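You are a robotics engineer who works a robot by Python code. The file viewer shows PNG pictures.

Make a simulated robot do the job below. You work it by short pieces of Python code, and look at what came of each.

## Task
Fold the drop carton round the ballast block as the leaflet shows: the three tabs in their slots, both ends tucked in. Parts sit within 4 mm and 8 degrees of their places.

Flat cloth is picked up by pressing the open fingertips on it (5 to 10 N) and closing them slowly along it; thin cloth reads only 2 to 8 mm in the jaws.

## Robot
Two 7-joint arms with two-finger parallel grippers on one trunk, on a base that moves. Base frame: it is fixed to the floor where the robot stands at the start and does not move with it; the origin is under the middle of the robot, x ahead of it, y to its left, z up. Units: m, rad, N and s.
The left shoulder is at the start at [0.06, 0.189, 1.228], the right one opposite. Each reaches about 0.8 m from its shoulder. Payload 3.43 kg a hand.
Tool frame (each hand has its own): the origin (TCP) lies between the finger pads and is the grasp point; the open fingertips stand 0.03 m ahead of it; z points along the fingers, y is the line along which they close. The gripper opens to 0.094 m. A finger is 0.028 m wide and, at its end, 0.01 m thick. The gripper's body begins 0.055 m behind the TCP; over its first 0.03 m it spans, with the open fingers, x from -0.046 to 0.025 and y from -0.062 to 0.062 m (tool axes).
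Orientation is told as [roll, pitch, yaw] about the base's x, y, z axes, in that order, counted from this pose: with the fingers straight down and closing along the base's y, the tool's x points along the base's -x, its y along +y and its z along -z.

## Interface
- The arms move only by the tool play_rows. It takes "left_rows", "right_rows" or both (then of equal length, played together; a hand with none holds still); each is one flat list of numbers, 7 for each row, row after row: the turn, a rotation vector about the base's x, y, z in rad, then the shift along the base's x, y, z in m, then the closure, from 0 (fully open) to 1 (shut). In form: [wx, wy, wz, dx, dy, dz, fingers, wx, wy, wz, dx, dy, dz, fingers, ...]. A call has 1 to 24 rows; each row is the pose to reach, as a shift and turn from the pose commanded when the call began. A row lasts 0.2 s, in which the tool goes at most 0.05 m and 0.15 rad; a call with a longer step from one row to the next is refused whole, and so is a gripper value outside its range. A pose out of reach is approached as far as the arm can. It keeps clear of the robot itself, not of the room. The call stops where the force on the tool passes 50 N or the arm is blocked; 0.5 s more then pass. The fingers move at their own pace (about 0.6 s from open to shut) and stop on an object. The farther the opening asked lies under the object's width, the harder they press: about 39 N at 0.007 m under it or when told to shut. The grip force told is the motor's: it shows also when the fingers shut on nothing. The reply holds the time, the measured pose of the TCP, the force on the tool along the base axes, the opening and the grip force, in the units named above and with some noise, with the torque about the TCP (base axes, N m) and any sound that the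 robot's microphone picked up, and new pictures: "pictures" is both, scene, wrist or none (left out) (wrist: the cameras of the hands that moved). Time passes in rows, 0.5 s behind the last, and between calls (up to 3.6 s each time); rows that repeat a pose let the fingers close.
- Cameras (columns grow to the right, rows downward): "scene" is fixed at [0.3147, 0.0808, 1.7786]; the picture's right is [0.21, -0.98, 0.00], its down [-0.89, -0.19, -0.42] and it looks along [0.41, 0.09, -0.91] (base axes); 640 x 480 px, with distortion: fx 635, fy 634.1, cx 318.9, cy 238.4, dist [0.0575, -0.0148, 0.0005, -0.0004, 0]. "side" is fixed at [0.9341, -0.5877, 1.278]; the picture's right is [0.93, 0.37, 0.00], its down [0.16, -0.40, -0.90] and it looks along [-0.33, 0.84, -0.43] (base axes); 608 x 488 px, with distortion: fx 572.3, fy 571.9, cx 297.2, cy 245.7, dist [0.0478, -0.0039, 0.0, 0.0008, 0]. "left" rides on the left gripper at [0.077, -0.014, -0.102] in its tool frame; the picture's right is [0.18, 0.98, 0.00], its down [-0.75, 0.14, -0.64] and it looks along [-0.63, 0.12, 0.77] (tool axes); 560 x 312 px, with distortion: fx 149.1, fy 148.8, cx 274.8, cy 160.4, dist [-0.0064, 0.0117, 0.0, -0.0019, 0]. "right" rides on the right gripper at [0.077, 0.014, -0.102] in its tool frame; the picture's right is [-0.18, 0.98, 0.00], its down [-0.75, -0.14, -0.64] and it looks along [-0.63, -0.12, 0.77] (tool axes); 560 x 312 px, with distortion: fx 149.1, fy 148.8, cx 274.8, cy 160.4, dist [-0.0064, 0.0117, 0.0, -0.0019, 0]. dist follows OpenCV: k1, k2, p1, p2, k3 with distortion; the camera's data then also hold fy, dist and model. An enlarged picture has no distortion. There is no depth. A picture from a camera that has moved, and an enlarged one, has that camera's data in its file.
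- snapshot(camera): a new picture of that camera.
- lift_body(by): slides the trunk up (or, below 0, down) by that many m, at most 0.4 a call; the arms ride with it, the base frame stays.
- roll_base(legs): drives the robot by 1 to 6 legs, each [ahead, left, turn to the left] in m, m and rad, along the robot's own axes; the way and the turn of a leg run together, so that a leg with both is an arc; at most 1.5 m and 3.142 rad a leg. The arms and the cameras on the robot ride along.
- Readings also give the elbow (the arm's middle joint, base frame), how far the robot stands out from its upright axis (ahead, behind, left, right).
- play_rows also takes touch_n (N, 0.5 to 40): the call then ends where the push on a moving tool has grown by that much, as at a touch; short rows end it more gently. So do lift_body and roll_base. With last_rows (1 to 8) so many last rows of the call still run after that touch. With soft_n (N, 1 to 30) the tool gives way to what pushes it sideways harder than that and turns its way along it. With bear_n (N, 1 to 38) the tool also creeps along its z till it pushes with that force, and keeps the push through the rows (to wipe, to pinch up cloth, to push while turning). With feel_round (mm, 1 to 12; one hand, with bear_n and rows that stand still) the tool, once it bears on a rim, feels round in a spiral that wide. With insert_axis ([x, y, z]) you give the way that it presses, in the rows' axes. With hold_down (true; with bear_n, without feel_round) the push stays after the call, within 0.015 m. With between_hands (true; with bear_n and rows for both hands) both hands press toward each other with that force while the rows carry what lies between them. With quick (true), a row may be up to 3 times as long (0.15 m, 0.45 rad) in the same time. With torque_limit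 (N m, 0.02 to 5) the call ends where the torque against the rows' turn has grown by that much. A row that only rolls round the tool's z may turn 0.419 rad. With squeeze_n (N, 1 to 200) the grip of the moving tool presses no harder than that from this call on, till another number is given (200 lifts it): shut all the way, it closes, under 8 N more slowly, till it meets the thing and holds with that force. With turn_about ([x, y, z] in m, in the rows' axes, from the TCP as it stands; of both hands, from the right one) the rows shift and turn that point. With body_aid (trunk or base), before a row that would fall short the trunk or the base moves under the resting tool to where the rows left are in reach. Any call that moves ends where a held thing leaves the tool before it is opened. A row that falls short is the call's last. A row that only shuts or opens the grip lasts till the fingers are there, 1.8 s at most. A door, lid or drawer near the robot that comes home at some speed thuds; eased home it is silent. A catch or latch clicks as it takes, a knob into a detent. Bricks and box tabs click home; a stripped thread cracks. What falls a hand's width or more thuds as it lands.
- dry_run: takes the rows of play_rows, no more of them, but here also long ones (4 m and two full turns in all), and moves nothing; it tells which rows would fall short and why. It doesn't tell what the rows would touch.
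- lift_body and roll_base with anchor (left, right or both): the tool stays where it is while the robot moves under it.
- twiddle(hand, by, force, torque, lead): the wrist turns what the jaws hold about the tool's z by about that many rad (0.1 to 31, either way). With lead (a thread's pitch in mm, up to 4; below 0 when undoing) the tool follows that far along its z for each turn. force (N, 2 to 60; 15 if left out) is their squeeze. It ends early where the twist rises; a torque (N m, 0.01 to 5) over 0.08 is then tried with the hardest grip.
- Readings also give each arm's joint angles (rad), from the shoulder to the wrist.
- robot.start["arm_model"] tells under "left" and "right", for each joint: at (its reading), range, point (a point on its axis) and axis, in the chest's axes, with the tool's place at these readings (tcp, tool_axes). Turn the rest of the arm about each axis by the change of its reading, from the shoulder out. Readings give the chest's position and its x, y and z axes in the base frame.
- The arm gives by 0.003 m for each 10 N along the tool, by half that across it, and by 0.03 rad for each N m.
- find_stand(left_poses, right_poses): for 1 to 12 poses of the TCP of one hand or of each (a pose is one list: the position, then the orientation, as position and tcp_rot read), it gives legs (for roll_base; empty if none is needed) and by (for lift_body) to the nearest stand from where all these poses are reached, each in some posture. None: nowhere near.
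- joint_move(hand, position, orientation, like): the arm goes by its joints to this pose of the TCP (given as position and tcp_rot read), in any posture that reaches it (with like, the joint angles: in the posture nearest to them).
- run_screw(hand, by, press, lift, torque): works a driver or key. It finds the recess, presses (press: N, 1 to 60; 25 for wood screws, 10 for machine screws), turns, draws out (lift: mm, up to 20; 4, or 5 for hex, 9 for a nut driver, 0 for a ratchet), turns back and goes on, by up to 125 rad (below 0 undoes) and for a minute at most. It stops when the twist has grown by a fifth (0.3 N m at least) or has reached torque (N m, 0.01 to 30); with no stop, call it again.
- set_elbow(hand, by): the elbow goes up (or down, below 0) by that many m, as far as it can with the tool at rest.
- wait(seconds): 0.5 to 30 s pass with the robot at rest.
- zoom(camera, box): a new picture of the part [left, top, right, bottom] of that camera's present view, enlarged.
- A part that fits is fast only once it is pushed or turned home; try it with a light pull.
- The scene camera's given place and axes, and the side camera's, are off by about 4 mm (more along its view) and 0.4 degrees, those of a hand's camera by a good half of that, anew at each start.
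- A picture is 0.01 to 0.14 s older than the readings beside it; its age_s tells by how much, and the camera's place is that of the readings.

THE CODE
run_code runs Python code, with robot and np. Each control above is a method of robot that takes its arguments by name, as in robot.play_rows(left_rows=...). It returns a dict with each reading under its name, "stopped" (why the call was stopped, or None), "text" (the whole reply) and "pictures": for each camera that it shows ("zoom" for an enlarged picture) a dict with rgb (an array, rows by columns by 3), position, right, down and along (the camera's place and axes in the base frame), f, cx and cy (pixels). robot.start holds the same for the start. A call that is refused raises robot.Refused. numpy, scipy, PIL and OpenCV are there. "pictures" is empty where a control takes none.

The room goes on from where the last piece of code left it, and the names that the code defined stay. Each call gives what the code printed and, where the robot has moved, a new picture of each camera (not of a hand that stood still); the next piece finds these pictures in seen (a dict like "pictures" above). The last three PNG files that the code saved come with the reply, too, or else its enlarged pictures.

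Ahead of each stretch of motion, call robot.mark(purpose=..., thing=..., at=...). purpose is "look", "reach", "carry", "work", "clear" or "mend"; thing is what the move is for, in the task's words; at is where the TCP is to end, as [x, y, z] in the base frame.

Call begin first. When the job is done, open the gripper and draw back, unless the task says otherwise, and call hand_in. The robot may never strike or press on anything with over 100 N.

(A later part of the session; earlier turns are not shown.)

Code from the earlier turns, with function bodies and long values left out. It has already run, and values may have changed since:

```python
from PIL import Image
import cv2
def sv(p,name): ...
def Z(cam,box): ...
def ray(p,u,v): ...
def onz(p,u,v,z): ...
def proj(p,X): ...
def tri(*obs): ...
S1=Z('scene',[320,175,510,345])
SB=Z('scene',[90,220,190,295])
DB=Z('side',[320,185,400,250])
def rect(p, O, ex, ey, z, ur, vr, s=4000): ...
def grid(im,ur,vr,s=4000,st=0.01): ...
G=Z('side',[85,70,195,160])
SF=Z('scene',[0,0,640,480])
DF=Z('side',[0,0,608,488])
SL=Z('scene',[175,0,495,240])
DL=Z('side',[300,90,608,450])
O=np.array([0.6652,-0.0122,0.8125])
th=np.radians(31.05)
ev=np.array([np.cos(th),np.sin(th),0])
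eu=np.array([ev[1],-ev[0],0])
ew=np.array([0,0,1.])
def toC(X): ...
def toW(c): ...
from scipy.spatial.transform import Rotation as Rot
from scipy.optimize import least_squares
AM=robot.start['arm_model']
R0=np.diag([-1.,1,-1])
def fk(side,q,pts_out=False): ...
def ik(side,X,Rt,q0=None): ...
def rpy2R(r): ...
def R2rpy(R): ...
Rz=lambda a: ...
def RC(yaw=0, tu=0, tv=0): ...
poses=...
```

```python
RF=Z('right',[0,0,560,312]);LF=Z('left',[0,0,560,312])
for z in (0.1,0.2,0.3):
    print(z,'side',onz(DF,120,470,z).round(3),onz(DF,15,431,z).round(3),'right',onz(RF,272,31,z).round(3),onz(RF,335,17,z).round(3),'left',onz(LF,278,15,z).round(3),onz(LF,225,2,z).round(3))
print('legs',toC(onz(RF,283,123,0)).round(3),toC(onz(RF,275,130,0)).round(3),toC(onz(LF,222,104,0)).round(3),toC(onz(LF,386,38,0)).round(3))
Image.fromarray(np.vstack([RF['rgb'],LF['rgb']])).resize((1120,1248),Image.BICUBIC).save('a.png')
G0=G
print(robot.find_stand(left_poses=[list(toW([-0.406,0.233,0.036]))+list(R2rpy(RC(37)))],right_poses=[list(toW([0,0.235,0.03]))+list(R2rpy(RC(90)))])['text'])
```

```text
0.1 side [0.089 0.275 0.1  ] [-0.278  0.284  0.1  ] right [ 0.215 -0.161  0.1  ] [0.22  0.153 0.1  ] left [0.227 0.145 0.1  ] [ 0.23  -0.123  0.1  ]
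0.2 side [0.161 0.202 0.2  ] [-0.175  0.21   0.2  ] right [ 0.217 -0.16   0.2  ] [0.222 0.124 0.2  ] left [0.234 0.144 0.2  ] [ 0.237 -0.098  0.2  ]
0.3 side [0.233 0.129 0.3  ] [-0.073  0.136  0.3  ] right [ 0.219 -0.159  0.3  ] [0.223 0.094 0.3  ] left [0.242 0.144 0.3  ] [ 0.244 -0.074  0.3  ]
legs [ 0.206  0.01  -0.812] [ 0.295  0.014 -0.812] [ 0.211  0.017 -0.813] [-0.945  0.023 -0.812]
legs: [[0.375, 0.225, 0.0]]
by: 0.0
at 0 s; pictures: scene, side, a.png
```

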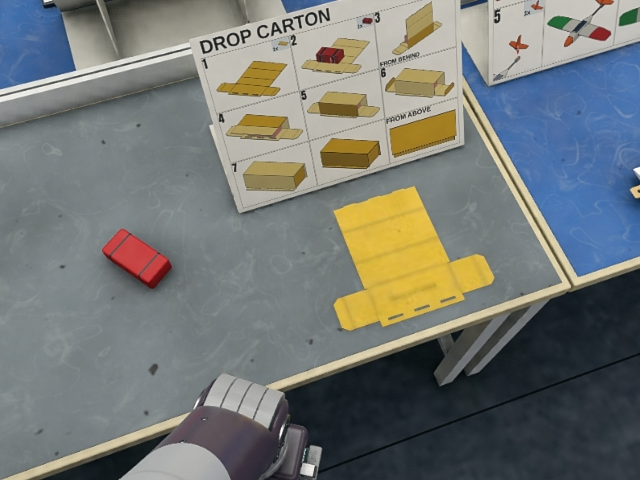

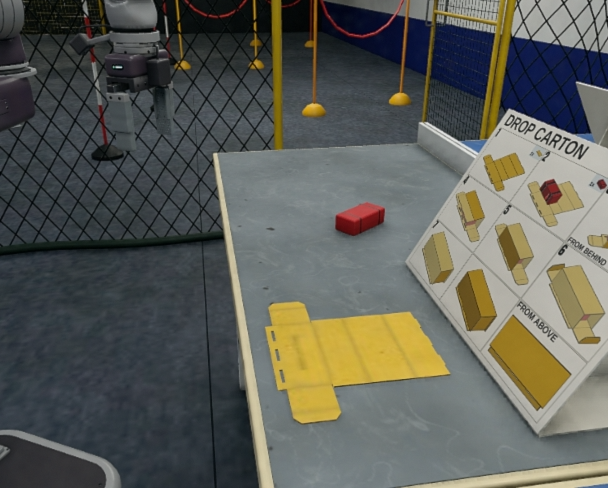

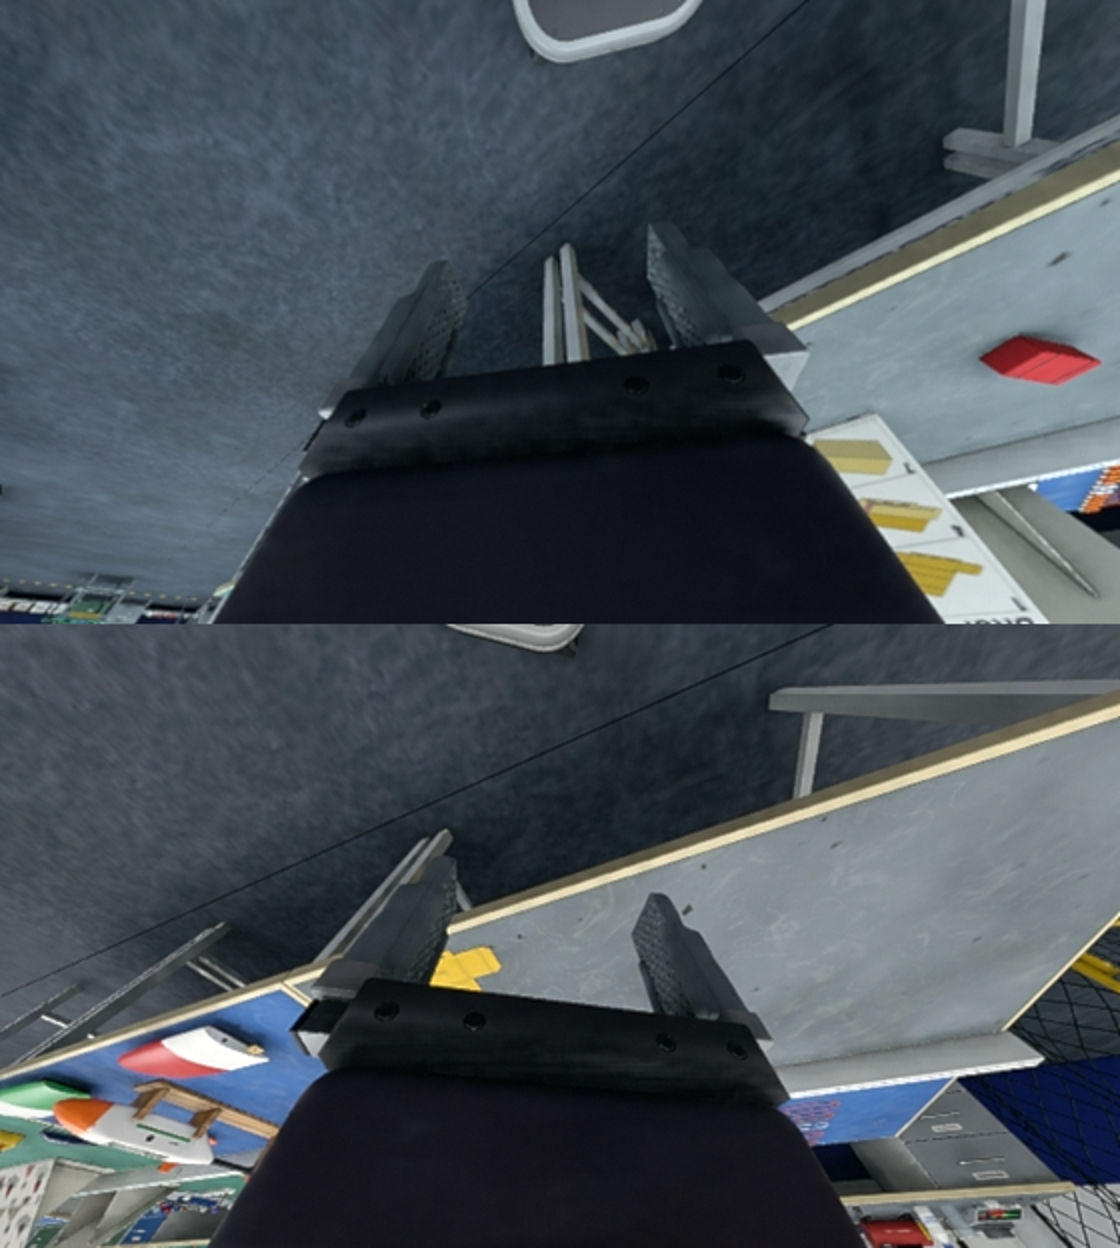

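```python
TS=[Z('scene',b) for b in [[325,265,432,345],[400,240,507,320],[325,175,432,255]]]
TD=[Z('side',b) for b in [[255,290,357,372],[262,352,364,434],[360,302,462,384]]]
d=toW([-0.04,-0.33,0])[:2]-np.array([-0.0025,0.0014]);h0=-0.005;dth=th-h0
d=Rz(-h0)[:2,:2]@d
al=(dth/2)/np.sin(dth/2)*(Rz(-dth/2)[:2,:2]@d);print(al,dth)
robot.mark(purpose='reach',thing='ballast block',at=list(toW([-0.194,0.056,0.257])))
r=robot.roll_base(legs=[[float(al[0]),float(al[1]),float(dth)]])
print(r['text'])
print(toC(list(r['robot x, y, heading'][:2])+[0]),toC(r['left_position']),toC(r['right_position']))
```

```text
[ 0.31555338 -0.24385608] 0.5469247327442394
time: 2.6
left_position: [0.6155, 0.1814, 1.0707]
left_tcp_rot: [0.001, 0.0, 0.539]
left_force: [-0.2, 0.2, 0.5]
left_moment: [0.0, 0.0, -0.03]
left_width: 0.094
left_gripper_force: 0.0
left_joint angles: [-0.101, 0.248, 0.353, 2.016, 0.0, 0.525, 0.101]
left_elbow: [0.4667, 0.1096, 1.4935]
right_position: [0.7158, -0.1314, 1.016]
right_tcp_rot: [-0.001, 0.0, 0.541]
right_force: [0.2, 0.0, -0.4]
right_moment: [-0.03, -0.05, 0.01]
right_width: 0.094
right_gripper_force: 0.0
right_joint angles: [-0.101, 0.223, 0.494, 2.243, 0.0, 0.183, 0.099]
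right_elbow: [0.6494, -0.1832, 1.4803]
trunk travel left (down, up): [-0.8, 0.19]
robot x, y, heading: [0.3696, -0.1472, 0.539]
stands out: [0.427, 0.248, 0.266, 0.263]
chest position: [0.3671, -0.1476, 1.2268]
chest axes: [[0.8581, 0.5135, 0.0002], [-0.5135, 0.8581, -0.0009], [-0.0007, 0.0007, 1.0]]
[-0.03680945 -0.32287679 -0.8125    ] [-0.19149507  0.05727729  0.2582    ] [ 0.12821949 -0.01813177  0.2035    ]
at 3 s; pictures: scene, right, left, side, 037_zoom.png, 038_zoom.png, 039_zoom.png
```

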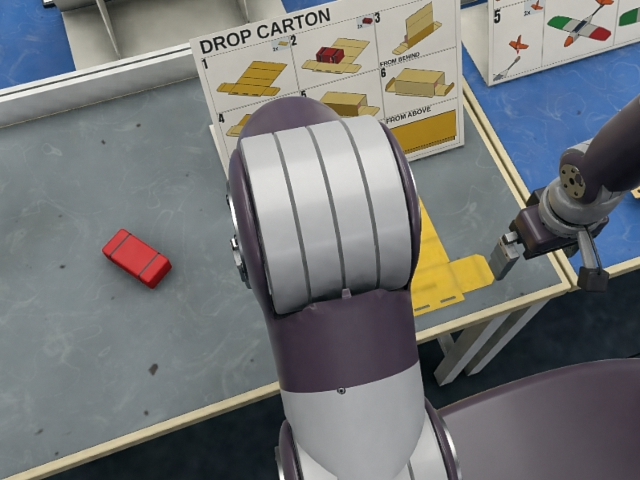

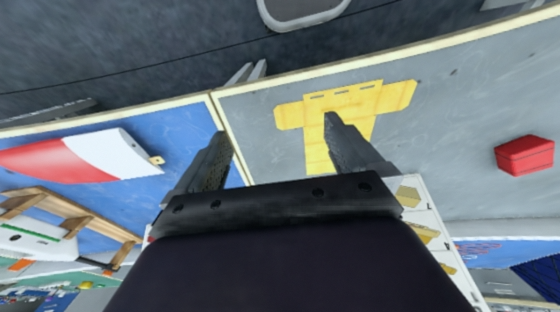

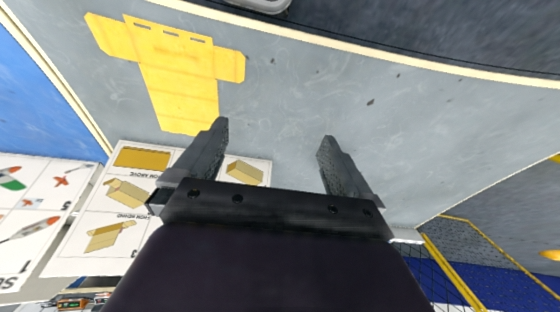

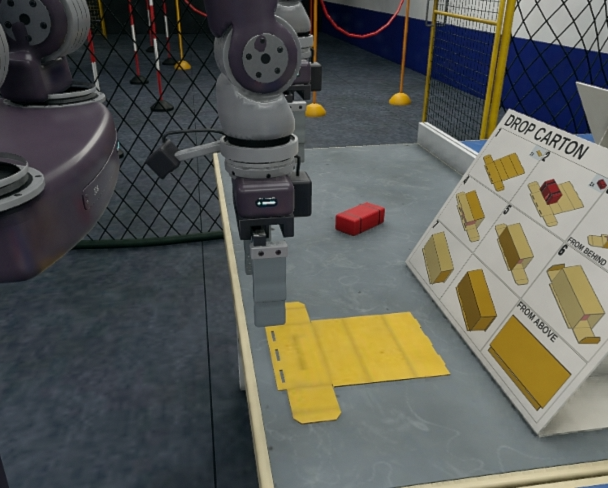

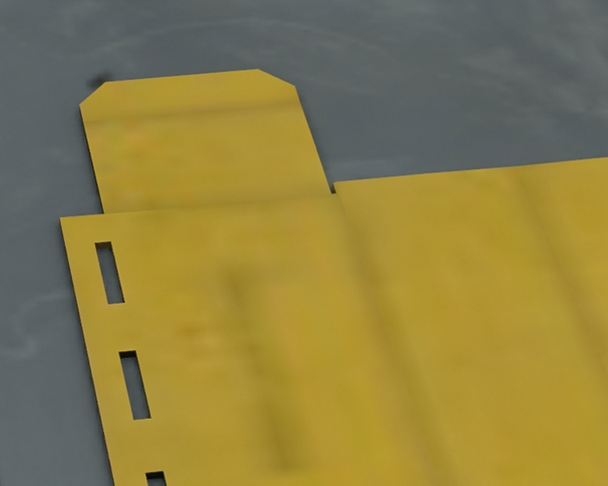

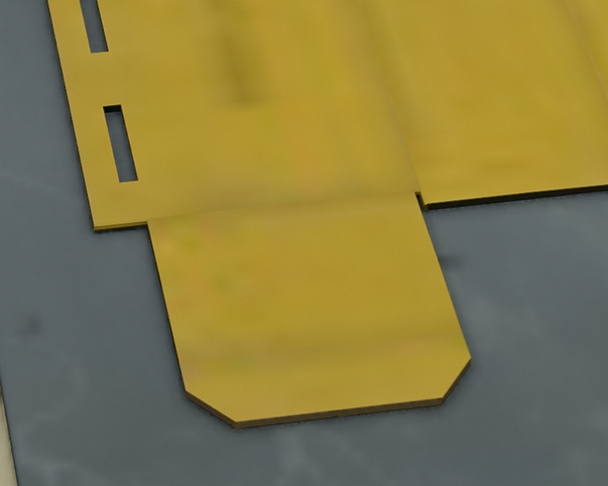

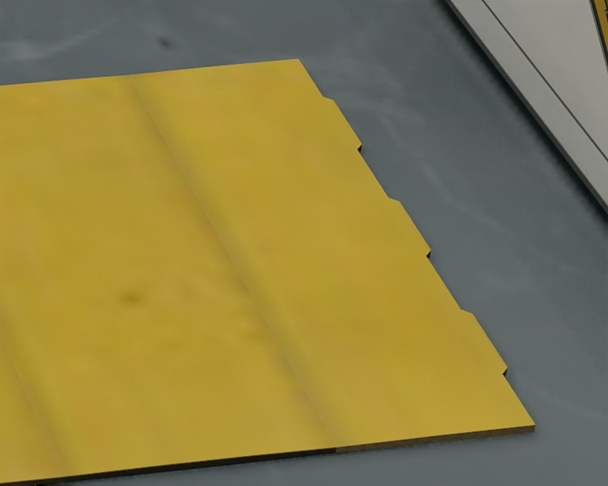

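```python
st1=r
R1=Z('right',[265,60,425,150]);L1=Z('left',[70,0,320,140]);L1b=Z('left',[100,10,260,100])
G1=Z('side',[215,235,325,335]);G2=Z('scene',[465,210,572,290])
Image.fromarray(np.vstack([R1['rgb'],L1['rgb']])).resize((1120,1248),Image.BICUBIC).save('a.png')
sv(G1,'b.png');sv(G2,'c.png')
print(seen['left'].keys())
```

```text
dict_keys(['position', 'right', 'down', 'along', 'f', 'cx', 'cy', 'fy', 'dist', 'model', 'age_s', 'rgb'])
at 3 s; pictures: a.png, b.png, c.png
```

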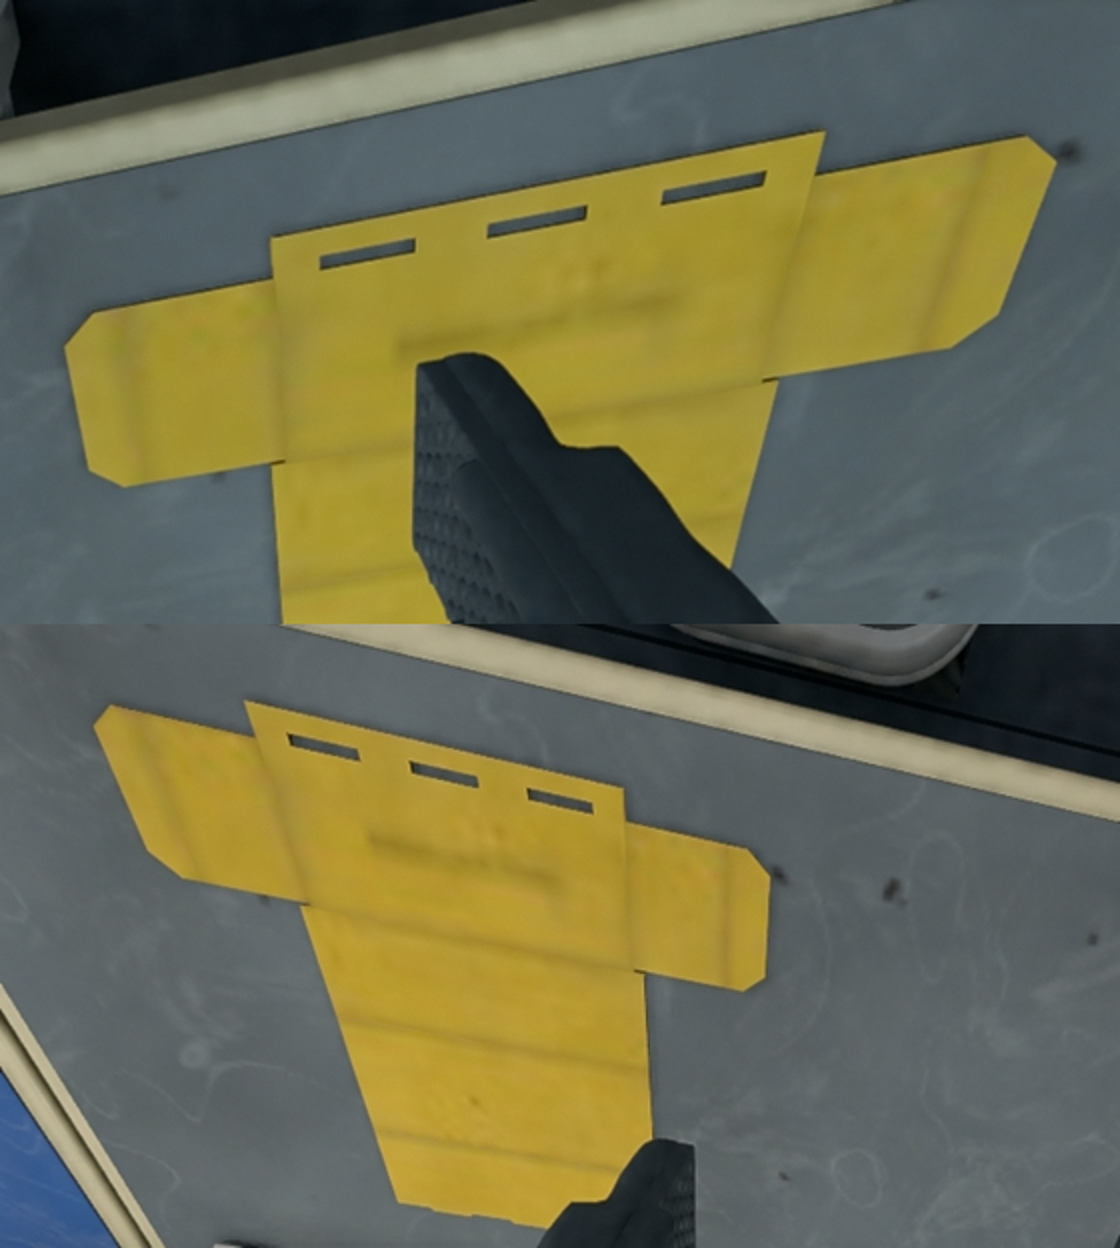

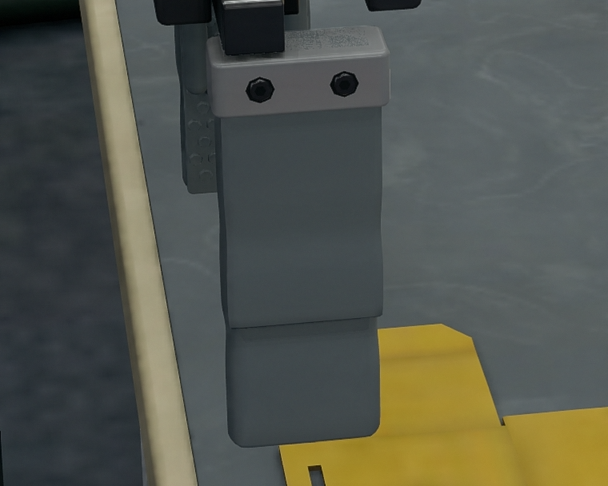

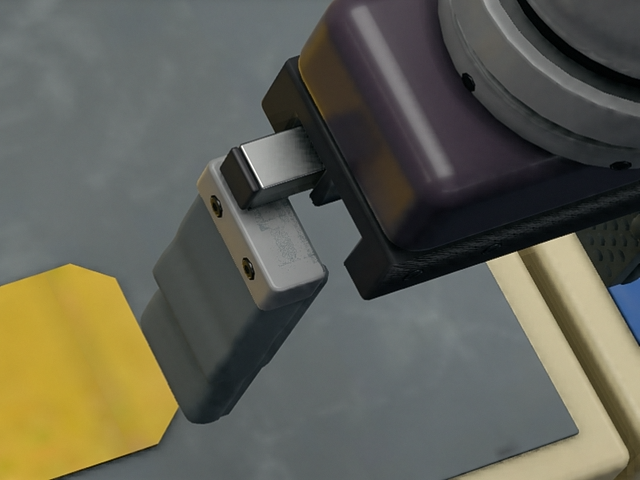

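```python
names=['nearL','nearR','farL','farR','notchL','notchR','L0','L1','L2','L3','R0','R1','R2','R3']
def cpt(n,D):
    a,b,L,vn,e,e2,v0,v1,v2,v3=D
    s=-1 if ('L' in n) else 1
    k=n.replace('L','').replace('R','')
    return {'near':(s*a,0),'far':(s*b,L),'notch':(s*b,vn),'0':(s*e2,v0),'1':(s*e,v1),'2':(s*e,v2),'3':(s*e2,v3)}[k]
h2=lambda u,v,o=0:((u+0.5)/2-0.5,(v-o+0.5)/2-0.5)
OBS=[('scene',S1,dict(farL=(91,100),farR=(319,32),nearL=(229,429),nearR=(461,351),notchL=(177,322),notchR=(418,245),L0=(137,439),L1=(114,433),L2=(91,367),L3=(103,348),R0=(535,308),R1=(543,290),R2=(514,229),R3=(493,223))),
('side',TD[0],dict(nearL=(60,217),L0=(80,104),L1=(106,82),L2=(259,69),L3=(295,86),notchL=(335,182))),
('side',TD[1],dict(nearR=(93,227),R0=(185,391),R1=(236,422),R2=(442,398),R3=(471,357),notchR=(427,204))),
('side',TD[2],dict(farL=(299,59),farR=(534,425))),
('right',R1,{k:h2(*v) for k,v in dict(nearR=(271,238),nearL=(825,131),R0=(93,313),R1=(65,347),R2=(89,470),R3=(125,487),L0=(1027,137),L1=(1056,162),L2=(999,314),L3=(951,348),notchR=(272,464),notchL=(778,380)).items()}),
('left',L1,{k:h2(*v,624) for k,v in dict(nearR=(245,700),nearL=(624,788),R0=(110,705),R1=(94,726),R2=(149,851),R3=(183,878),L0=(748,849),L1=(770,876),L2=(765,978),L3=(744,991),notchR=(301,906),notchL=(645,973),farR=(397,1201)).items()})]
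FREE=[(('scene',SB,a),('side',DB,b)) for a,b in [((258,88),(449,186)),((441,210),(309,248)),((131,229),(308,142)),((312,354),(171,203))]]+[(('scene',SL,a),('side',DL,b)) for a,b in [((129,424),(338,235)),((578,289),(514,464)),((29,77),(474,28))]]
def hp(r,s): return np.array(r[s+'_position']),rpy2R(r[s+'_tcp_rot'])
SCR=[('side',G1,hp(st1,'right'),(1,-1),(260,89)),('side',G1,hp(st1,'right'),(-1,-1),(344,84)),('scene',G2,hp(st1,'right'),(-1,1),(216,206)),('scene',G2,hp(st1,'right'),(1,1),(249,268)),('side',G0,hp(robot.start,'left'),(1,-1),(147,150)),('side',G0,hp(robot.start,'left'),(-1,-1),(194,154))]
TOOLP=[('side',G1,hp(st1,'right'),(0,-0.056,0.03),(305,441)),('side',G0,hp(robot.start,'left'),(0,0.047,0.03),(433,346))]
cams=['scene','side','left','right']
def adj(p,dl):
    A=np.array([p['right'],p['down'],p['along']]).T
    U,_,Vt=np.linalg.svd(A);A=U@Vt
    B=A@Rot.from_rotvec(dl[:3]).as_matrix();q=dict(p)
    q['right'],q['down'],q['along']=B.T;q['position']=np.array(p['position'])+A@dl[3:];return q
def resid(x):
    dl={c:x[6*i:6*i+6] for i,c in enumerate(cams)};cp=x[24:28];D=x[28:38];sc=x[38:41];out=[]
    for c in cams:
        k=1 if c in('scene','side') else 0.55
        out+=list(dl[c][:3]/(k*np.radians(0.3)))+list(dl[c][3:]/(k*np.array([0.003,0.003,0.005])))
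    e_v=np.array([np.cos(cp[3]),np.sin(cp[3]),0]);e_u=np.array([e_v[1],-e_v[0],0])
    for c,p,d in OBS:
        q=adj(p,dl[c])
        for n,uv in d.items():
            a=cpt(n,D);out+=list((proj(q,cp[:3]+a[0]*e_u+a[1]*e_v)[0]-uv)/1.2)
    for f in FREE:
        X,e=tri(*[(adj(p,dl[c]),*uv) for c,p,uv in f]);out.append(e[0]/0.0005)
    for c,p,(X,R),sg,uv in SCR:
        out+=list((proj(adj(p,dl[c]),X+R@np.array([sg[0]*sc[0],sg[1]*sc[1],sc[2]]))[0]-uv)/3)
    for c,p,(X,R),t,uv in TOOLP:
        out+=list((proj(adj(p,dl[c]),X+R@np.array(t))[0]-uv)/4)
    out+=[(sc[1]-0.0625)/0.001]
    return np.array(out)
x0=np.r_[np.zeros(24),0.665,-0.012,0.814,th,0.0707,0.075,0.22,0.069,0.1315,0.122,0.011,0.019,0.059,0.0675,0.0075,0.0625,-0.045]
sol=least_squares(resid,x0,x_scale=0.001);x=sol.x
cov=np.linalg.inv(sol.jac.T@sol.jac);sd=np.sqrt(np.diag(cov))
for i,c in enumerate(cams): print(c,np.degrees(x[6*i:6*i+3]).round(2),(x[6*i+3:6*i+6]*1000).round(1))
print('pose',x[24:28].round(4),sd[24:28].round(4),np.degrees(x[27]));print('dims',(x[28:38]*1000).round(1));print(x[38:41],np.sqrt(np.mean(sol.fun**2)),np.abs(sol.fun).max())
DL_={c:x[6*i:6*i+6] for i,c in enumerate(cams)}
for f in FREE[:4]: print(tri(*[(adj(p,DL_[c]),*uv) for c,p,uv in f]))
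```

```text
scene [ 0.38  0.27 -0.16] [ 0.7 -1.5  2. ]
side [-0.09 -0.14 -0.07] [-0.6 -2.2  0.5]
left [ 0.15  0.03 -0.08] [-1.7 -2.4 -2.2]
right [-0.11 -0.02  0.04] [1.  1.7 2.6]
pose [ 0.6697 -0.0184  0.8223  0.5412] [0.0005 0.0008 0.0011 0.0013] 31.008813540767193
dims [ 70.3  74.5 218.8  68.5 130.9 121.   10.9  19.   59.   66.9]
[ 0.00746068  0.06344606 -0.04856447] 0.5495055150536469 2.722702277782759
(array([0.69167384, 0.46577692, 0.85368196]), [np.float64(0.00044038082707430995), np.float64(0.0004403808270741816)])
(array([0.66902024, 0.4099705 , 0.85393445]), [np.float64(0.00021940501176676857), np.float64(0.0002194050117667974)])
(array([0.64780152, 0.48329725, 0.85382156]), [np.float64(0.00021240596430084827), np.float64(0.00021240596430049583)])
(array([0.62579022, 0.42887886, 0.85296195]), [np.float64(0.00014707877080679204), np.float64(0.0001470787708066488)])
at 3 s; pictures: none, as the robot has not moved
```

```python
th=float(x[27]);O=np.array([x[24],x[25],0.8203])
ev=np.array([np.cos(th),np.sin(th),0]);eu=np.array([ev[1],-ev[0],0])
def ZC(cam,box): return adj(Z(cam,box),DL_[cam])
SBc=adj(SB,DL_['scene']);DBc=adj(DB,DL_['side'])
def boxfit_draw(p,c,yaw,L,W,H,z0):
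    im=p['rgb'].copy();a=np.array([np.cos(yaw),np.sin(yaw),0]);b=np.array([-a[1],a[0],0])
    V=np.array([[c[0],c[1],z0]+i*a*L/2+j*b*W/2+k*ew*H for i in(-1,1) for j in(-1,1) for k in(0,1)])
    q=proj(p,V)
    for i in range(8):
        for j in range(i):
            if bin(i^j).count('1')==1: cv2.line(im,tuple(np.round(q[i]*16).astype(int)),tuple(np.round(q[j]*16).astype(int)),(0,255,0),1,cv2.LINE_AA,4)
    return im
def redmask(im):
    im=im.astype(float);return (im[...,0]>1.6*im[...,1]+8)&(im[...,0]>30)
def support(p):
    m=redmask(p['rgb']).astype(np.uint8);m=cv2.morphologyEx(m,cv2.MORPH_OPEN,np.ones((3,3)))
    P=np.argwhere(m)[:,::-1].astype(float);A=np.radians(np.arange(0,360,5));N=np.c_[np.cos(A),np.sin(A)]
    return N,(P@N.T).max(0)+0.5
def blockres(y,obs):
    cx,cy,yaw,L,W,H,rr=y;a=np.array([np.cos(yaw),np.sin(yaw),0]);b=np.array([-a[1],a[0],0]);out=[]
    V=np.array([[cx,cy,0.8203+H/2]+i*a*(L/2-rr)+j*b*(W/2-rr)+k*ew*(H/2-rr) for i in(-1,1) for j in(-1,1) for k in(-1,1)])
    for p,(N,s) in obs:
        q=proj(p,V);rad=rr*p['f']/((V-p['position'])@p['along'])
        out+=list(((q@N.T)+rad[:,None]).max(0)-s)
    return np.array(out)
ob=[(SBc,support(SBc)),(DBc,support(DBc))]
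s=least_squares(blockres,[0.6586,0.447,1.19,0.1,0.05,0.035,0.003],args=(ob,),x_scale=0.001);blk=s.x
print(blk.round(4),np.degrees(blk[2]),np.sqrt(np.mean(s.fun**2)),toC([blk[0],blk[1],0.82]))
Image.fromarray(np.hstack([boxfit_draw(p,blk[:2],*blk[2:6],0.8203)[:480] for p in(SBc,DBc)])).save('a.png')

from scipy.interpolate import CubicSpline,PchipInterpolator
from scipy.spatial.transform import Slerp
CMD={s:hp(st1,s) for s in('left','right')};GR={'left':0.,'right':0.}
def traj(side,wps,n,ease=True):
    # wps: list of (X world, R, grip); smooth path from the commanded pose, n rows
    X0,Rr=CMD[side];P=[X0]+[np.array(w[0]) for w in wps];Rs=[Rr]+[w[1] for w in wps];g=[GR[side]]+[w[2] for w in wps]
    d=[max(np.linalg.norm(P[i+1]-P[i]),Rot.from_matrix(Rs[i+1]@Rs[i].T).magnitude()/3,1e-4) for i in range(len(wps))]
    s=np.r_[0,np.cumsum(d)];s/=s[-1]
    t=np.arange(1,n+1)/n
    if ease: t=0.5*t+0.5*(3*t**2-2*t**3)
    t=np.clip(t,0,1)
    Pc=np.array([toC(p) for p in P]);Xs=PchipInterpolator(s,Pc)(t);RR=Slerp(s,Rot.from_matrix(np.array(Rs)))(t).as_matrix()
    return [(toW(Xs[i]),RR[i],float(np.interp(t[i],s,g))) for i in range(n)]
def rows(side,T):
    X0,Rr=CMD[side];out=[]
    for X,R,g in T: out+=list(Rot.from_matrix(R@Rr.T).as_rotvec())+list(X-X0)+[float(np.clip(g,0,1))]
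    return [float(v) for v in out]
def show(r):
    print('stopped:',r['stopped'],' t',r['time'])
    for s in('left','right'):
        X,R=hp(r,s);F=np.array(r[s+'_force'])
        print(s,'C',(toC(X)*1000).round(1),'cmd',(toC(CMD[s][0])*1000).round(1),'rerr',round(np.degrees(Rot.from_matrix(R@CMD[s][1].T).magnitude()),1),'F',np.array([F@eu,F@ev,F[2]]).round(1),'w',r[s+'_width'],r[s+'_gripper_force'],'q',r[s+'_joint angles'])
    known=('time','left_','right_','trunk','robot x','stands','chest')
    for l in r['text'].split('\n'):
        if not l.startswith(known) or 'mean' in l: print('  |',l)
def play(L=None,R=None,dry=False,**kw):
    global last
    a={}
    if L is not None: a['left_rows']=rows('left',L)
    if R is not None: a['right_rows']=rows('right',R)
    if dry: print(robot.dry_run(**a)['text']);return
    r=robot.play_rows(**a,**kw);last=r
    for s,T in(('left',L),('right',R)):
        if T is None: continue
        if r['stopped'] or any(k in kw for k in('bear_n','soft_n')): CMD[s]=hp(r,s)
        else: CMD[s]=(T[-1][0].copy(),T[-1][1].copy())
        GR[s]=T[-1][2]
    show(r);return r
def gw(w): return 1-w/0.094
byaw=np.degrees(blk[2]-th);bC=toC([blk[0],blk[1],0.8203]);print(byaw,bC)
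TL=traj('left',[(toW(bC+[0.02,-0.02,0.13]),RC(byaw),0.1),(toW(bC+[0,0,0.09]),RC(byaw),0.15)],12)
play(L=TL,dry=True)
```

```text
[0.6584 0.4475 1.1754 0.1011 0.0506 0.034  0.0055] 67.34519706542648 0.8159674071220109 [-4.05086498e-01  2.30311692e-01 -3.00000000e-04]
36.33638352465928 [-0.4050865   0.23031169  0.        ]
every row is in reach
at 3 s; pictures: scene, side, a.png
```

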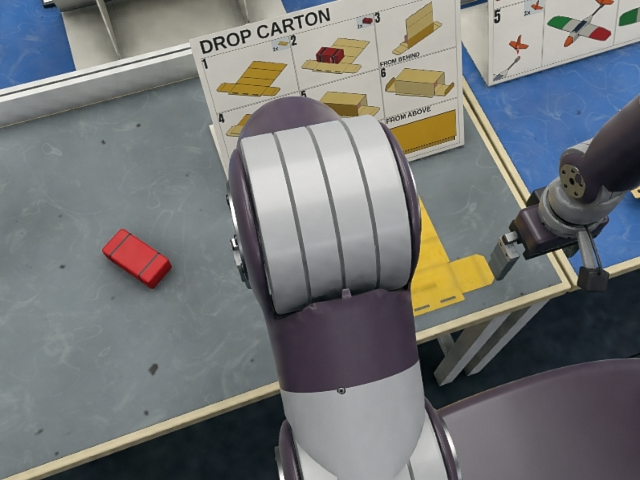

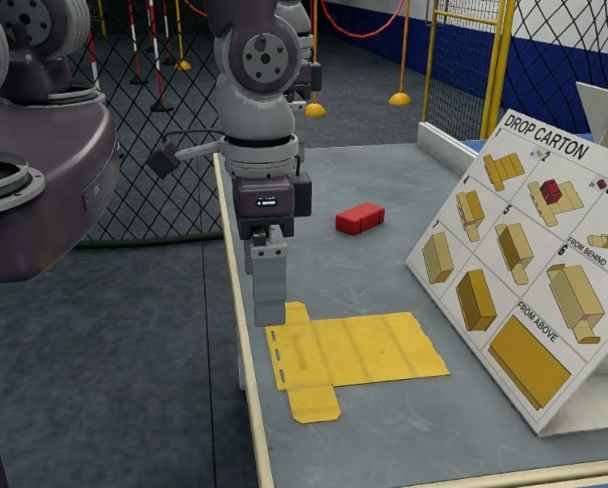

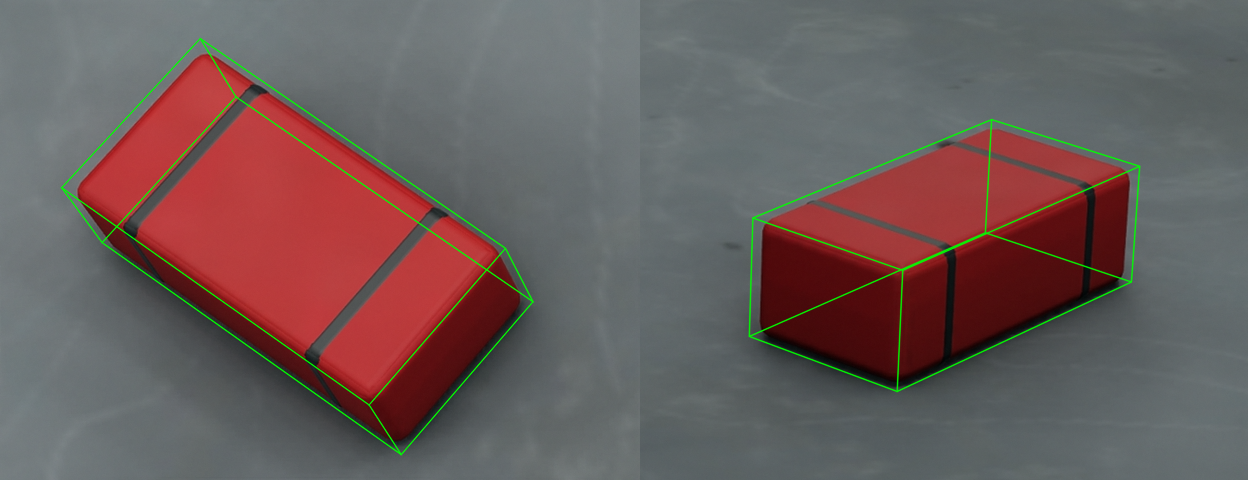

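```python
robot.mark(purpose='reach',thing='ballast block',at=list(toW(bC+[0,0,0.038])))
r=play(L=TL)
LB=ZC('left',[190,70,370,190])
s=least_squares(lambda y:blockres(np.r_[y,blk[3:]],[(LB,support(LB))]),blk[:3],x_scale=0.001);print(s.x-blk[:3],np.sqrt(np.mean(s.fun**2)))
Image.fromarray(boxfit_draw(LB,blk[:2],*blk[2:6],0.8203)).save('a.png')
```

```text
stopped: None  t 6.2
left C [-404.9  230.8   89.2] cmd [-405.1  230.3   90. ] rerr 0.1 F [-0.1  0.3 -0.4] w 0.08 0.0 q [0.339, 1.194, 0.155, 1.025, 0.002, 0.764, 0.297]
right C [121.6 -17.5 193.4] cmd [120.6 -18.7 195.7] rerr 0.1 F [-0.1 -0.7  0. ] w 0.094 0.2 q [-0.101, 0.223, 0.494, 2.243, 0.0, 0.182, 0.101]
  | left joints allow a turn about the tool's z of: [3.316, -2.618]
[ 0.00162374  0.00098539 -0.00061079] 0.3502081794332682
at 6 s; pictures: scene, left, side, a.png
```

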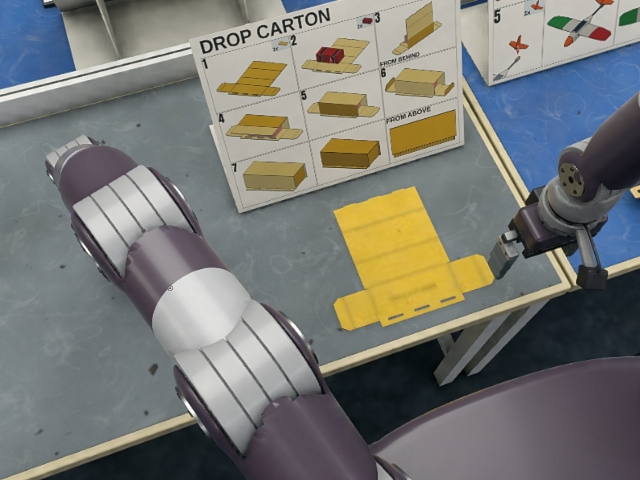

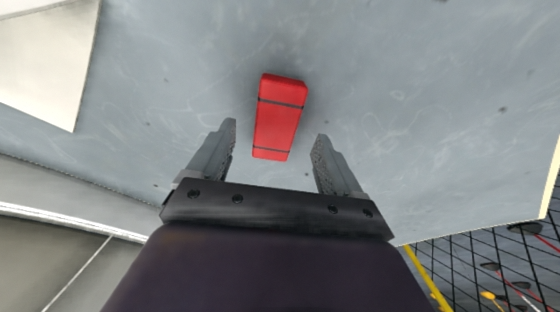

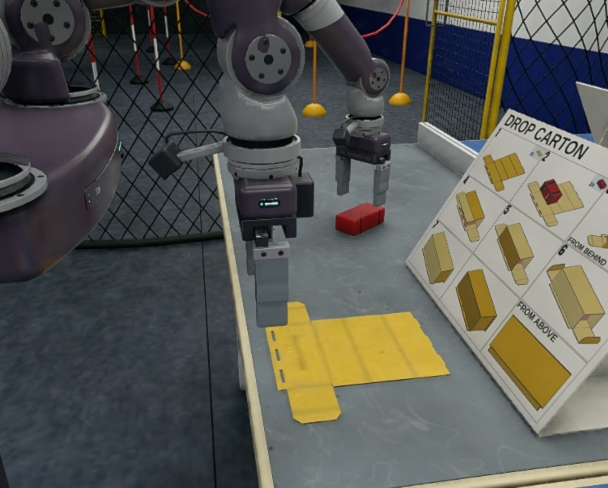

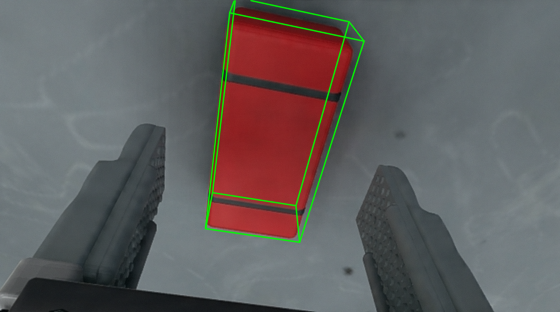

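```python
bC=toC([blk[0]+0.0012,blk[1]+0.0007,0.8203])
T=traj('left',[(toW(bC+[0,0,0.037]),RC(byaw),0.3)],5)
T+=[(T[-1][0],T[-1][1],0.6)]*2
r=play(L=T)
```

```text
stopped: None  t 12.4
left C [-401.3  237.6   62.8] cmd [-405.1  231.7   37. ] rerr 2.4 F [ 8.7  0.4 47.7] w 0.0451 28.8 q [0.349, 1.318, 0.131, 0.913, 0.059, 0.768, 0.246]
right C [123.6 -21.7 195.1] cmd [120.6 -18.7 195.7] rerr 0.2 F [-0.  -0.6 -0.3] w 0.094 0.0 q [-0.103, 0.225, 0.492, 2.239, -0.002, 0.185, 0.105]
  | left_mean force: [3.89, -7.31, 47.07]
  | right_mean force: [-0.03, -0.36, 0.47]
  | left joints allow a turn about the tool's z of: [3.316, -2.618]
at 12 s; pictures: scene, right, left, side
```

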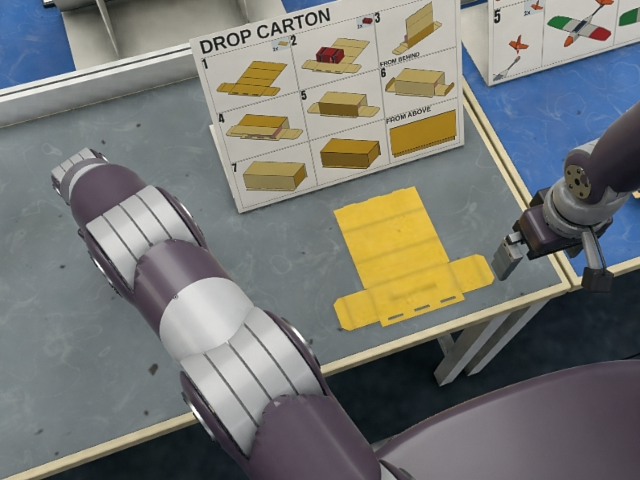

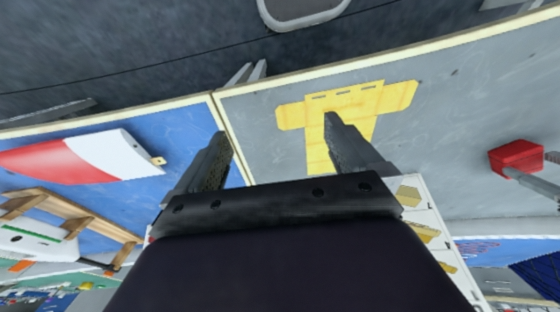

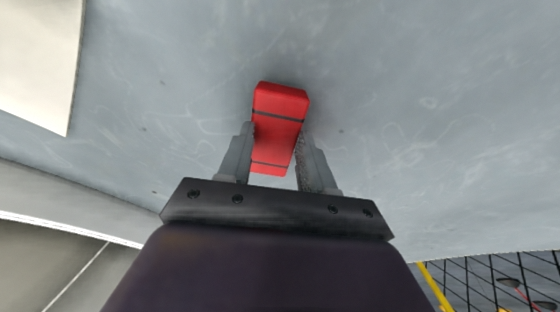

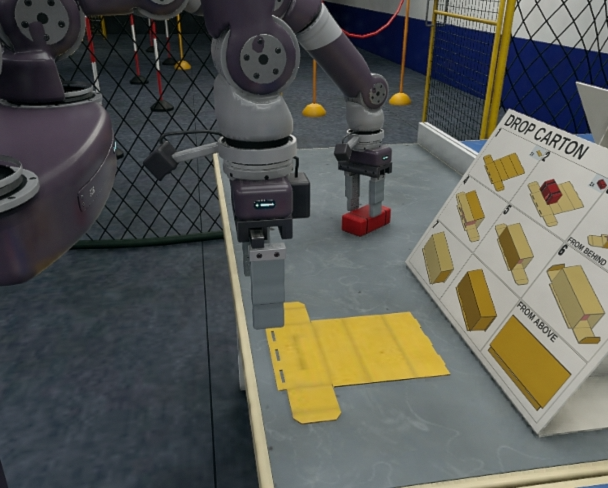

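```python
print(r['text'])
LB=ZC('left',[190,70,370,190]);DB2=ZC('side',[320,165,420,245])
Image.fromarray(boxfit_draw(LB,blk[:2],*blk[2:6],0.8203)).save('a.png')
Image.fromarray(boxfit_draw(DB2,blk[:2],*blk[2:6],0.8203)).save('b.png')
print(np.array(rows('left',T)).reshape(-1,7).round(4)); print([ (toC(t[0]).round(4),t[2]) for t in T])
```

```text
time: 12.4
left_position: [0.6666, 0.448, 0.8831]
left_tcp_rot: [-0.041, -0.005, 1.176]
left_force: [4.8, -7.3, 47.7]
left_mean force: [3.89, -7.31, 47.07]
left_moment: [-0.97, -0.8, 0.09]
left_width: 0.0451
left_gripper_force: 28.8
left_joint angles: [0.349, 1.318, 0.131, 0.913, 0.059, 0.768, 0.246]
left_elbow: [0.5215, 0.2888, 1.2549]
right_position: [0.7148, -0.1355, 1.0154]
right_tcp_rot: [0.003, -0.001, 0.541]
right_force: [-0.5, -0.3, -0.3]
right_mean force: [-0.03, -0.36, 0.47]
right_moment: [-0.03, 0.01, -0.03]
right_width: 0.094
right_gripper_force: 0.0
right_joint angles: [-0.103, 0.225, 0.492, 2.239, -0.002, 0.185, 0.105]
right_elbow: [0.6494, -0.1832, 1.4803]
left joints allow a turn about the tool's z of: [3.316, -2.618]
trunk travel left (down, up): [-0.8, 0.19]
robot x, y, heading: [0.3695, -0.1472, 0.539]
stands out: [0.609, 0.248, 0.417, 0.265]
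chest position: [0.3675, -0.1542, 1.2288]
chest axes: [[0.8583, 0.5132, 0.003], [-0.5132, 0.8583, 0.0035], [-0.0008, -0.0045, 1.0]]
[[ 0.000e+00  0.000e+00  0.000e+00 -1.000e-03 -6.000e-04  4.490e-02
   1.728e-01]
 [ 0.000e+00  0.000e+00  0.000e+00 -7.000e-04 -4.000e-04  3.310e-02
   2.064e-01]
 [ 0.000e+00  0.000e+00  0.000e+00 -5.000e-04 -3.000e-04  1.990e-02
   2.436e-01]
 [ 0.000e+00  0.000e+00  0.000e+00 -2.000e-04 -1.000e-04  8.100e-03
   2.772e-01]
 [ 0.000e+00  0.000e+00  0.000e+00  0.000e+00  0.000e+00  0.000e+00
   3.000e-01]
 [ 0.000e+00  0.000e+00  0.000e+00  0.000e+00  0.000e+00  0.000e+00
   6.000e-01]
 [ 0.000e+00  0.000e+00  0.000e+00  0.000e+00  0.000e+00  0.000e+00
   6.000e-01]]
[(array([-0.4051,  0.2305,  0.0819]), 0.1728), (array([-0.4051,  0.2308,  0.0701]), 0.2064), (array([-0.4051,  0.2312,  0.0569]), 0.2436), (array([-0.4051,  0.2315,  0.0451]), 0.2772), (array([-0.4051,  0.2317,  0.037 ]), 0.3), (array([-0.4051,  0.2317,  0.037 ]), 0.6), (array([-0.4051,  0.2317,  0.037 ]), 0.6)]
at 15 s; pictures: a.png, b.png
```

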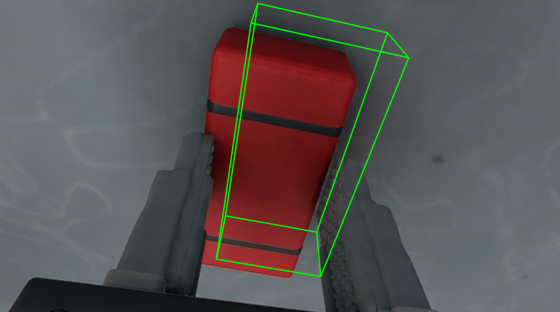

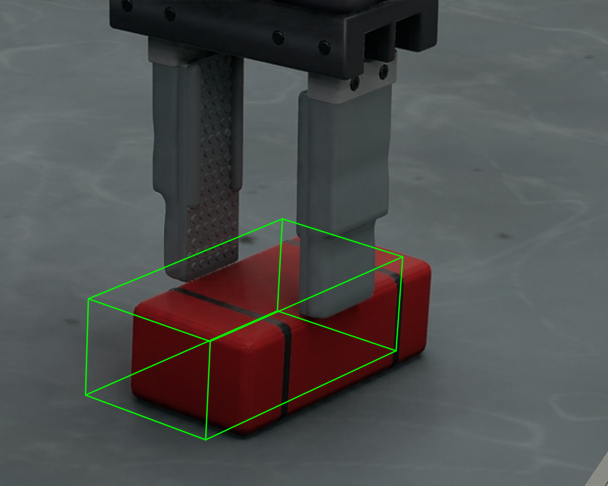

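```python
def partial(p,drop):
    N,s_=support(p);A=np.arange(0,360,5);k=np.array([not drop(a) for a in A]);return N[k],s_[k]
ob=[(DB2,partial(DB2,lambda a:215<a<290))]
s=least_squares(lambda y:blockres(np.r_[y,blk[3:]],ob),blk[:3],x_scale=0.001);print(s.x-blk[:3],np.sqrt(np.mean(s.fun**2)))
ob=[(LB,support(LB))]
s2=least_squares(lambda y:blockres(np.r_[y,blk[3:]],ob),blk[:3],x_scale=0.001);print(s2.x-blk[:3],np.sqrt(np.mean(s2.fun**2)))
X,R=hp(r,'left');print('block in tool',R.T@(np.r_[s2.x[:2],0.8543]-X))
Image.fromarray(boxfit_draw(LB,s2.x[:2],s2.x[2],*blk[3:6],0.8203)).save('a.png')
Image.fromarray(boxfit_draw(DB2,s2.x[:2],s2.x[2],*blk[3:6],0.8203)).save('b.png')
RB=ZC('right',[470,120,560,200]);sv(RB,'c.png')
```

```text
[ 0.01183136  0.00297367 -0.00185048] 0.738895689482802
[0.01335888 0.00285869 0.01804162] 1.3163788291375602
block in tool [-0.00397081 -0.00267576  0.02895422]
at 17 s; pictures: a.png, b.png, c.png
```

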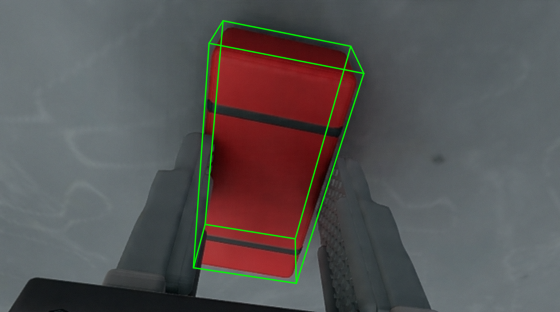

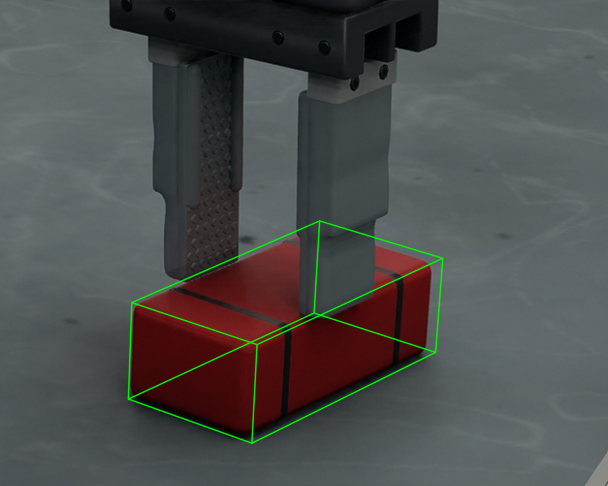

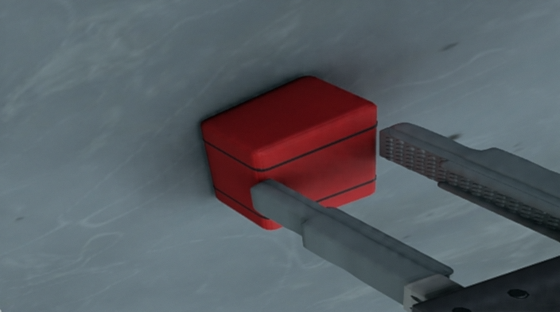

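```python
robot.mark(purpose='mend',thing='ballast block',at=list(toW(bC+[0,0,0.074])))
T=[(toW(bC+[0,0,0.052]),RC(byaw),0.6),(toW(bC+[0,0,0.064]),RC(byaw),0.1),(toW(bC+[0,0,0.072]),RC(byaw),0.1),(toW(bC+[0,0,0.074]),RC(byaw),0.1)]
r=play(L=T)
LB=ZC('left',[180,60,380,190])
s2=least_squares(lambda y:blockres(np.r_[y,blk[3:]],[(LB,support(LB))]),blk[:3],x_scale=0.001);print(s2.x-blk[:3],np.sqrt(np.mean(s2.fun**2)))
Image.fromarray(boxfit_draw(LB,s2.x[:2],s2.x[2],*blk[3:6],0.8203)).save('a.png')
```

```text
stopped: None  t 18.5
left C [-405.6  231.1   74.3] cmd [-405.1  231.7   74. ] rerr 0.2 F [-0.3 -0.3  0.2] w 0.0848 0.1 q [0.34, 1.237, 0.157, 0.984, 0.005, 0.761, 0.293]
right C [120.9 -17.4 195.1] cmd [120.6 -18.7 195.7] rerr 0.1 F [0.1 0.  0.6] w 0.094 0.1 q [-0.101, 0.222, 0.492, 2.244, 0.0, 0.183, 0.099]
  | left joints allow a turn about the tool's z of: [3.316, -2.618]
[0.01616304 0.00323007 0.00191704] 0.8148970964421293
at 19 s; pictures: scene, right, left, side, a.png
```

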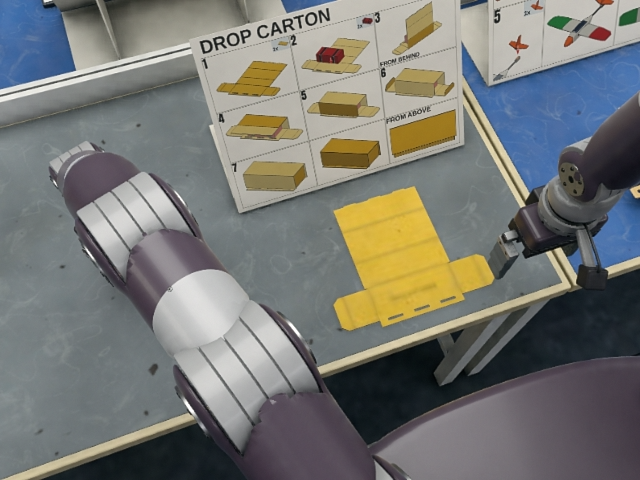

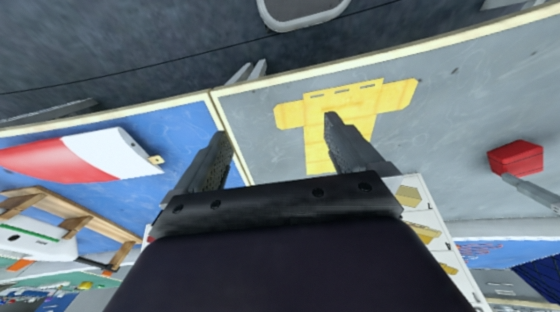

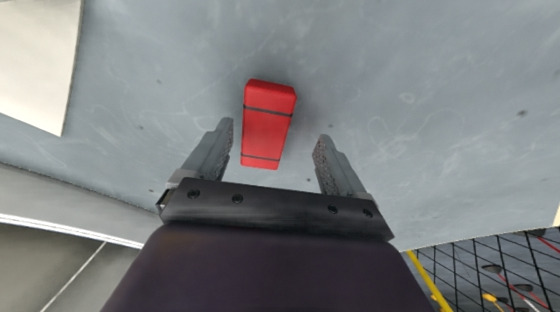

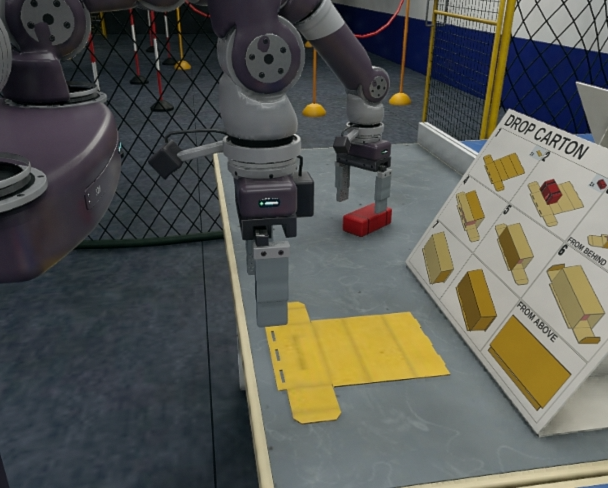

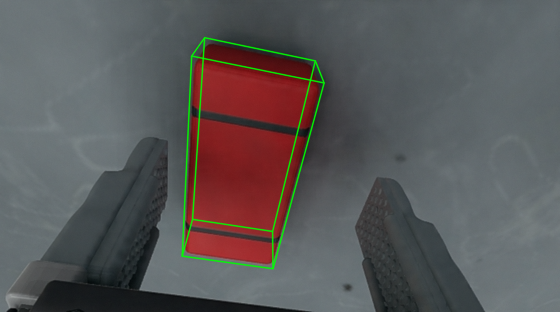

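```python
bC=toC([s2.x[0]-0.0005,s2.x[1]-0.0003,0.8203])
robot.mark(purpose='reach',thing='ballast block',at=list(toW(bC+[0,0,0.037])))
T=traj('left',[(toW(bC+[0,0,0.066]),RC(byaw),0.1),(toW(bC+[0,0,0.037]),RC(byaw),0.1)],7)
r=play(L=T,touch_n=8)
if not r['stopped'] and abs(toC(r['left_position'])[2]-0.037)<0.003:
    r=play(L=[(T[-1][0],T[-1][1],0.6)])
```

```text
stopped: None  t 20.8
left C [-399.2  244.1   36.9] cmd [-399.5  245.2   37. ] rerr 0.3 F [ 0.6  0.9 -0.3] w 0.0848 0.0 q [0.321, 1.41, 0.108, 0.824, 0.005, 0.798, 0.312]
right C [120.9 -17.4 194.7] cmd [120.6 -18.7 195.7] rerr 0.1 F [ 0.3 -0.1 -0.3] w 0.094 0.2 q [-0.101, 0.222, 0.494, 2.243, 0.0, 0.182, 0.099]
  | left joints allow a turn about the tool's z of: [3.316, -2.618]
stopped: None  t 21.3
left C [-399.3  243.5   36.8] cmd [-399.5  245.2   37. ] rerr 0.3 F [ 0.6 -0.6  0.8] w 0.0536 38.7 q [0.321, 1.41, 0.106, 0.824, 0.007, 0.799, 0.312]
right C [120.8 -17.5 194.7] cmd [120.6 -18.7 195.7] rerr 0.1 F [-0.1  0.2  1.7] w 0.094 0.0 q [-0.101, 0.222, 0.494, 2.243, 0.0, 0.182, 0.101]
  | left_mean force: [-0.21, -0.04, 0.07]
  | right_mean force: [-0.25, -0.18, 0.15]
  | left joints allow a turn about the tool's z of: [3.316, -2.618]
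at 21 s; pictures: scene, left, side
```

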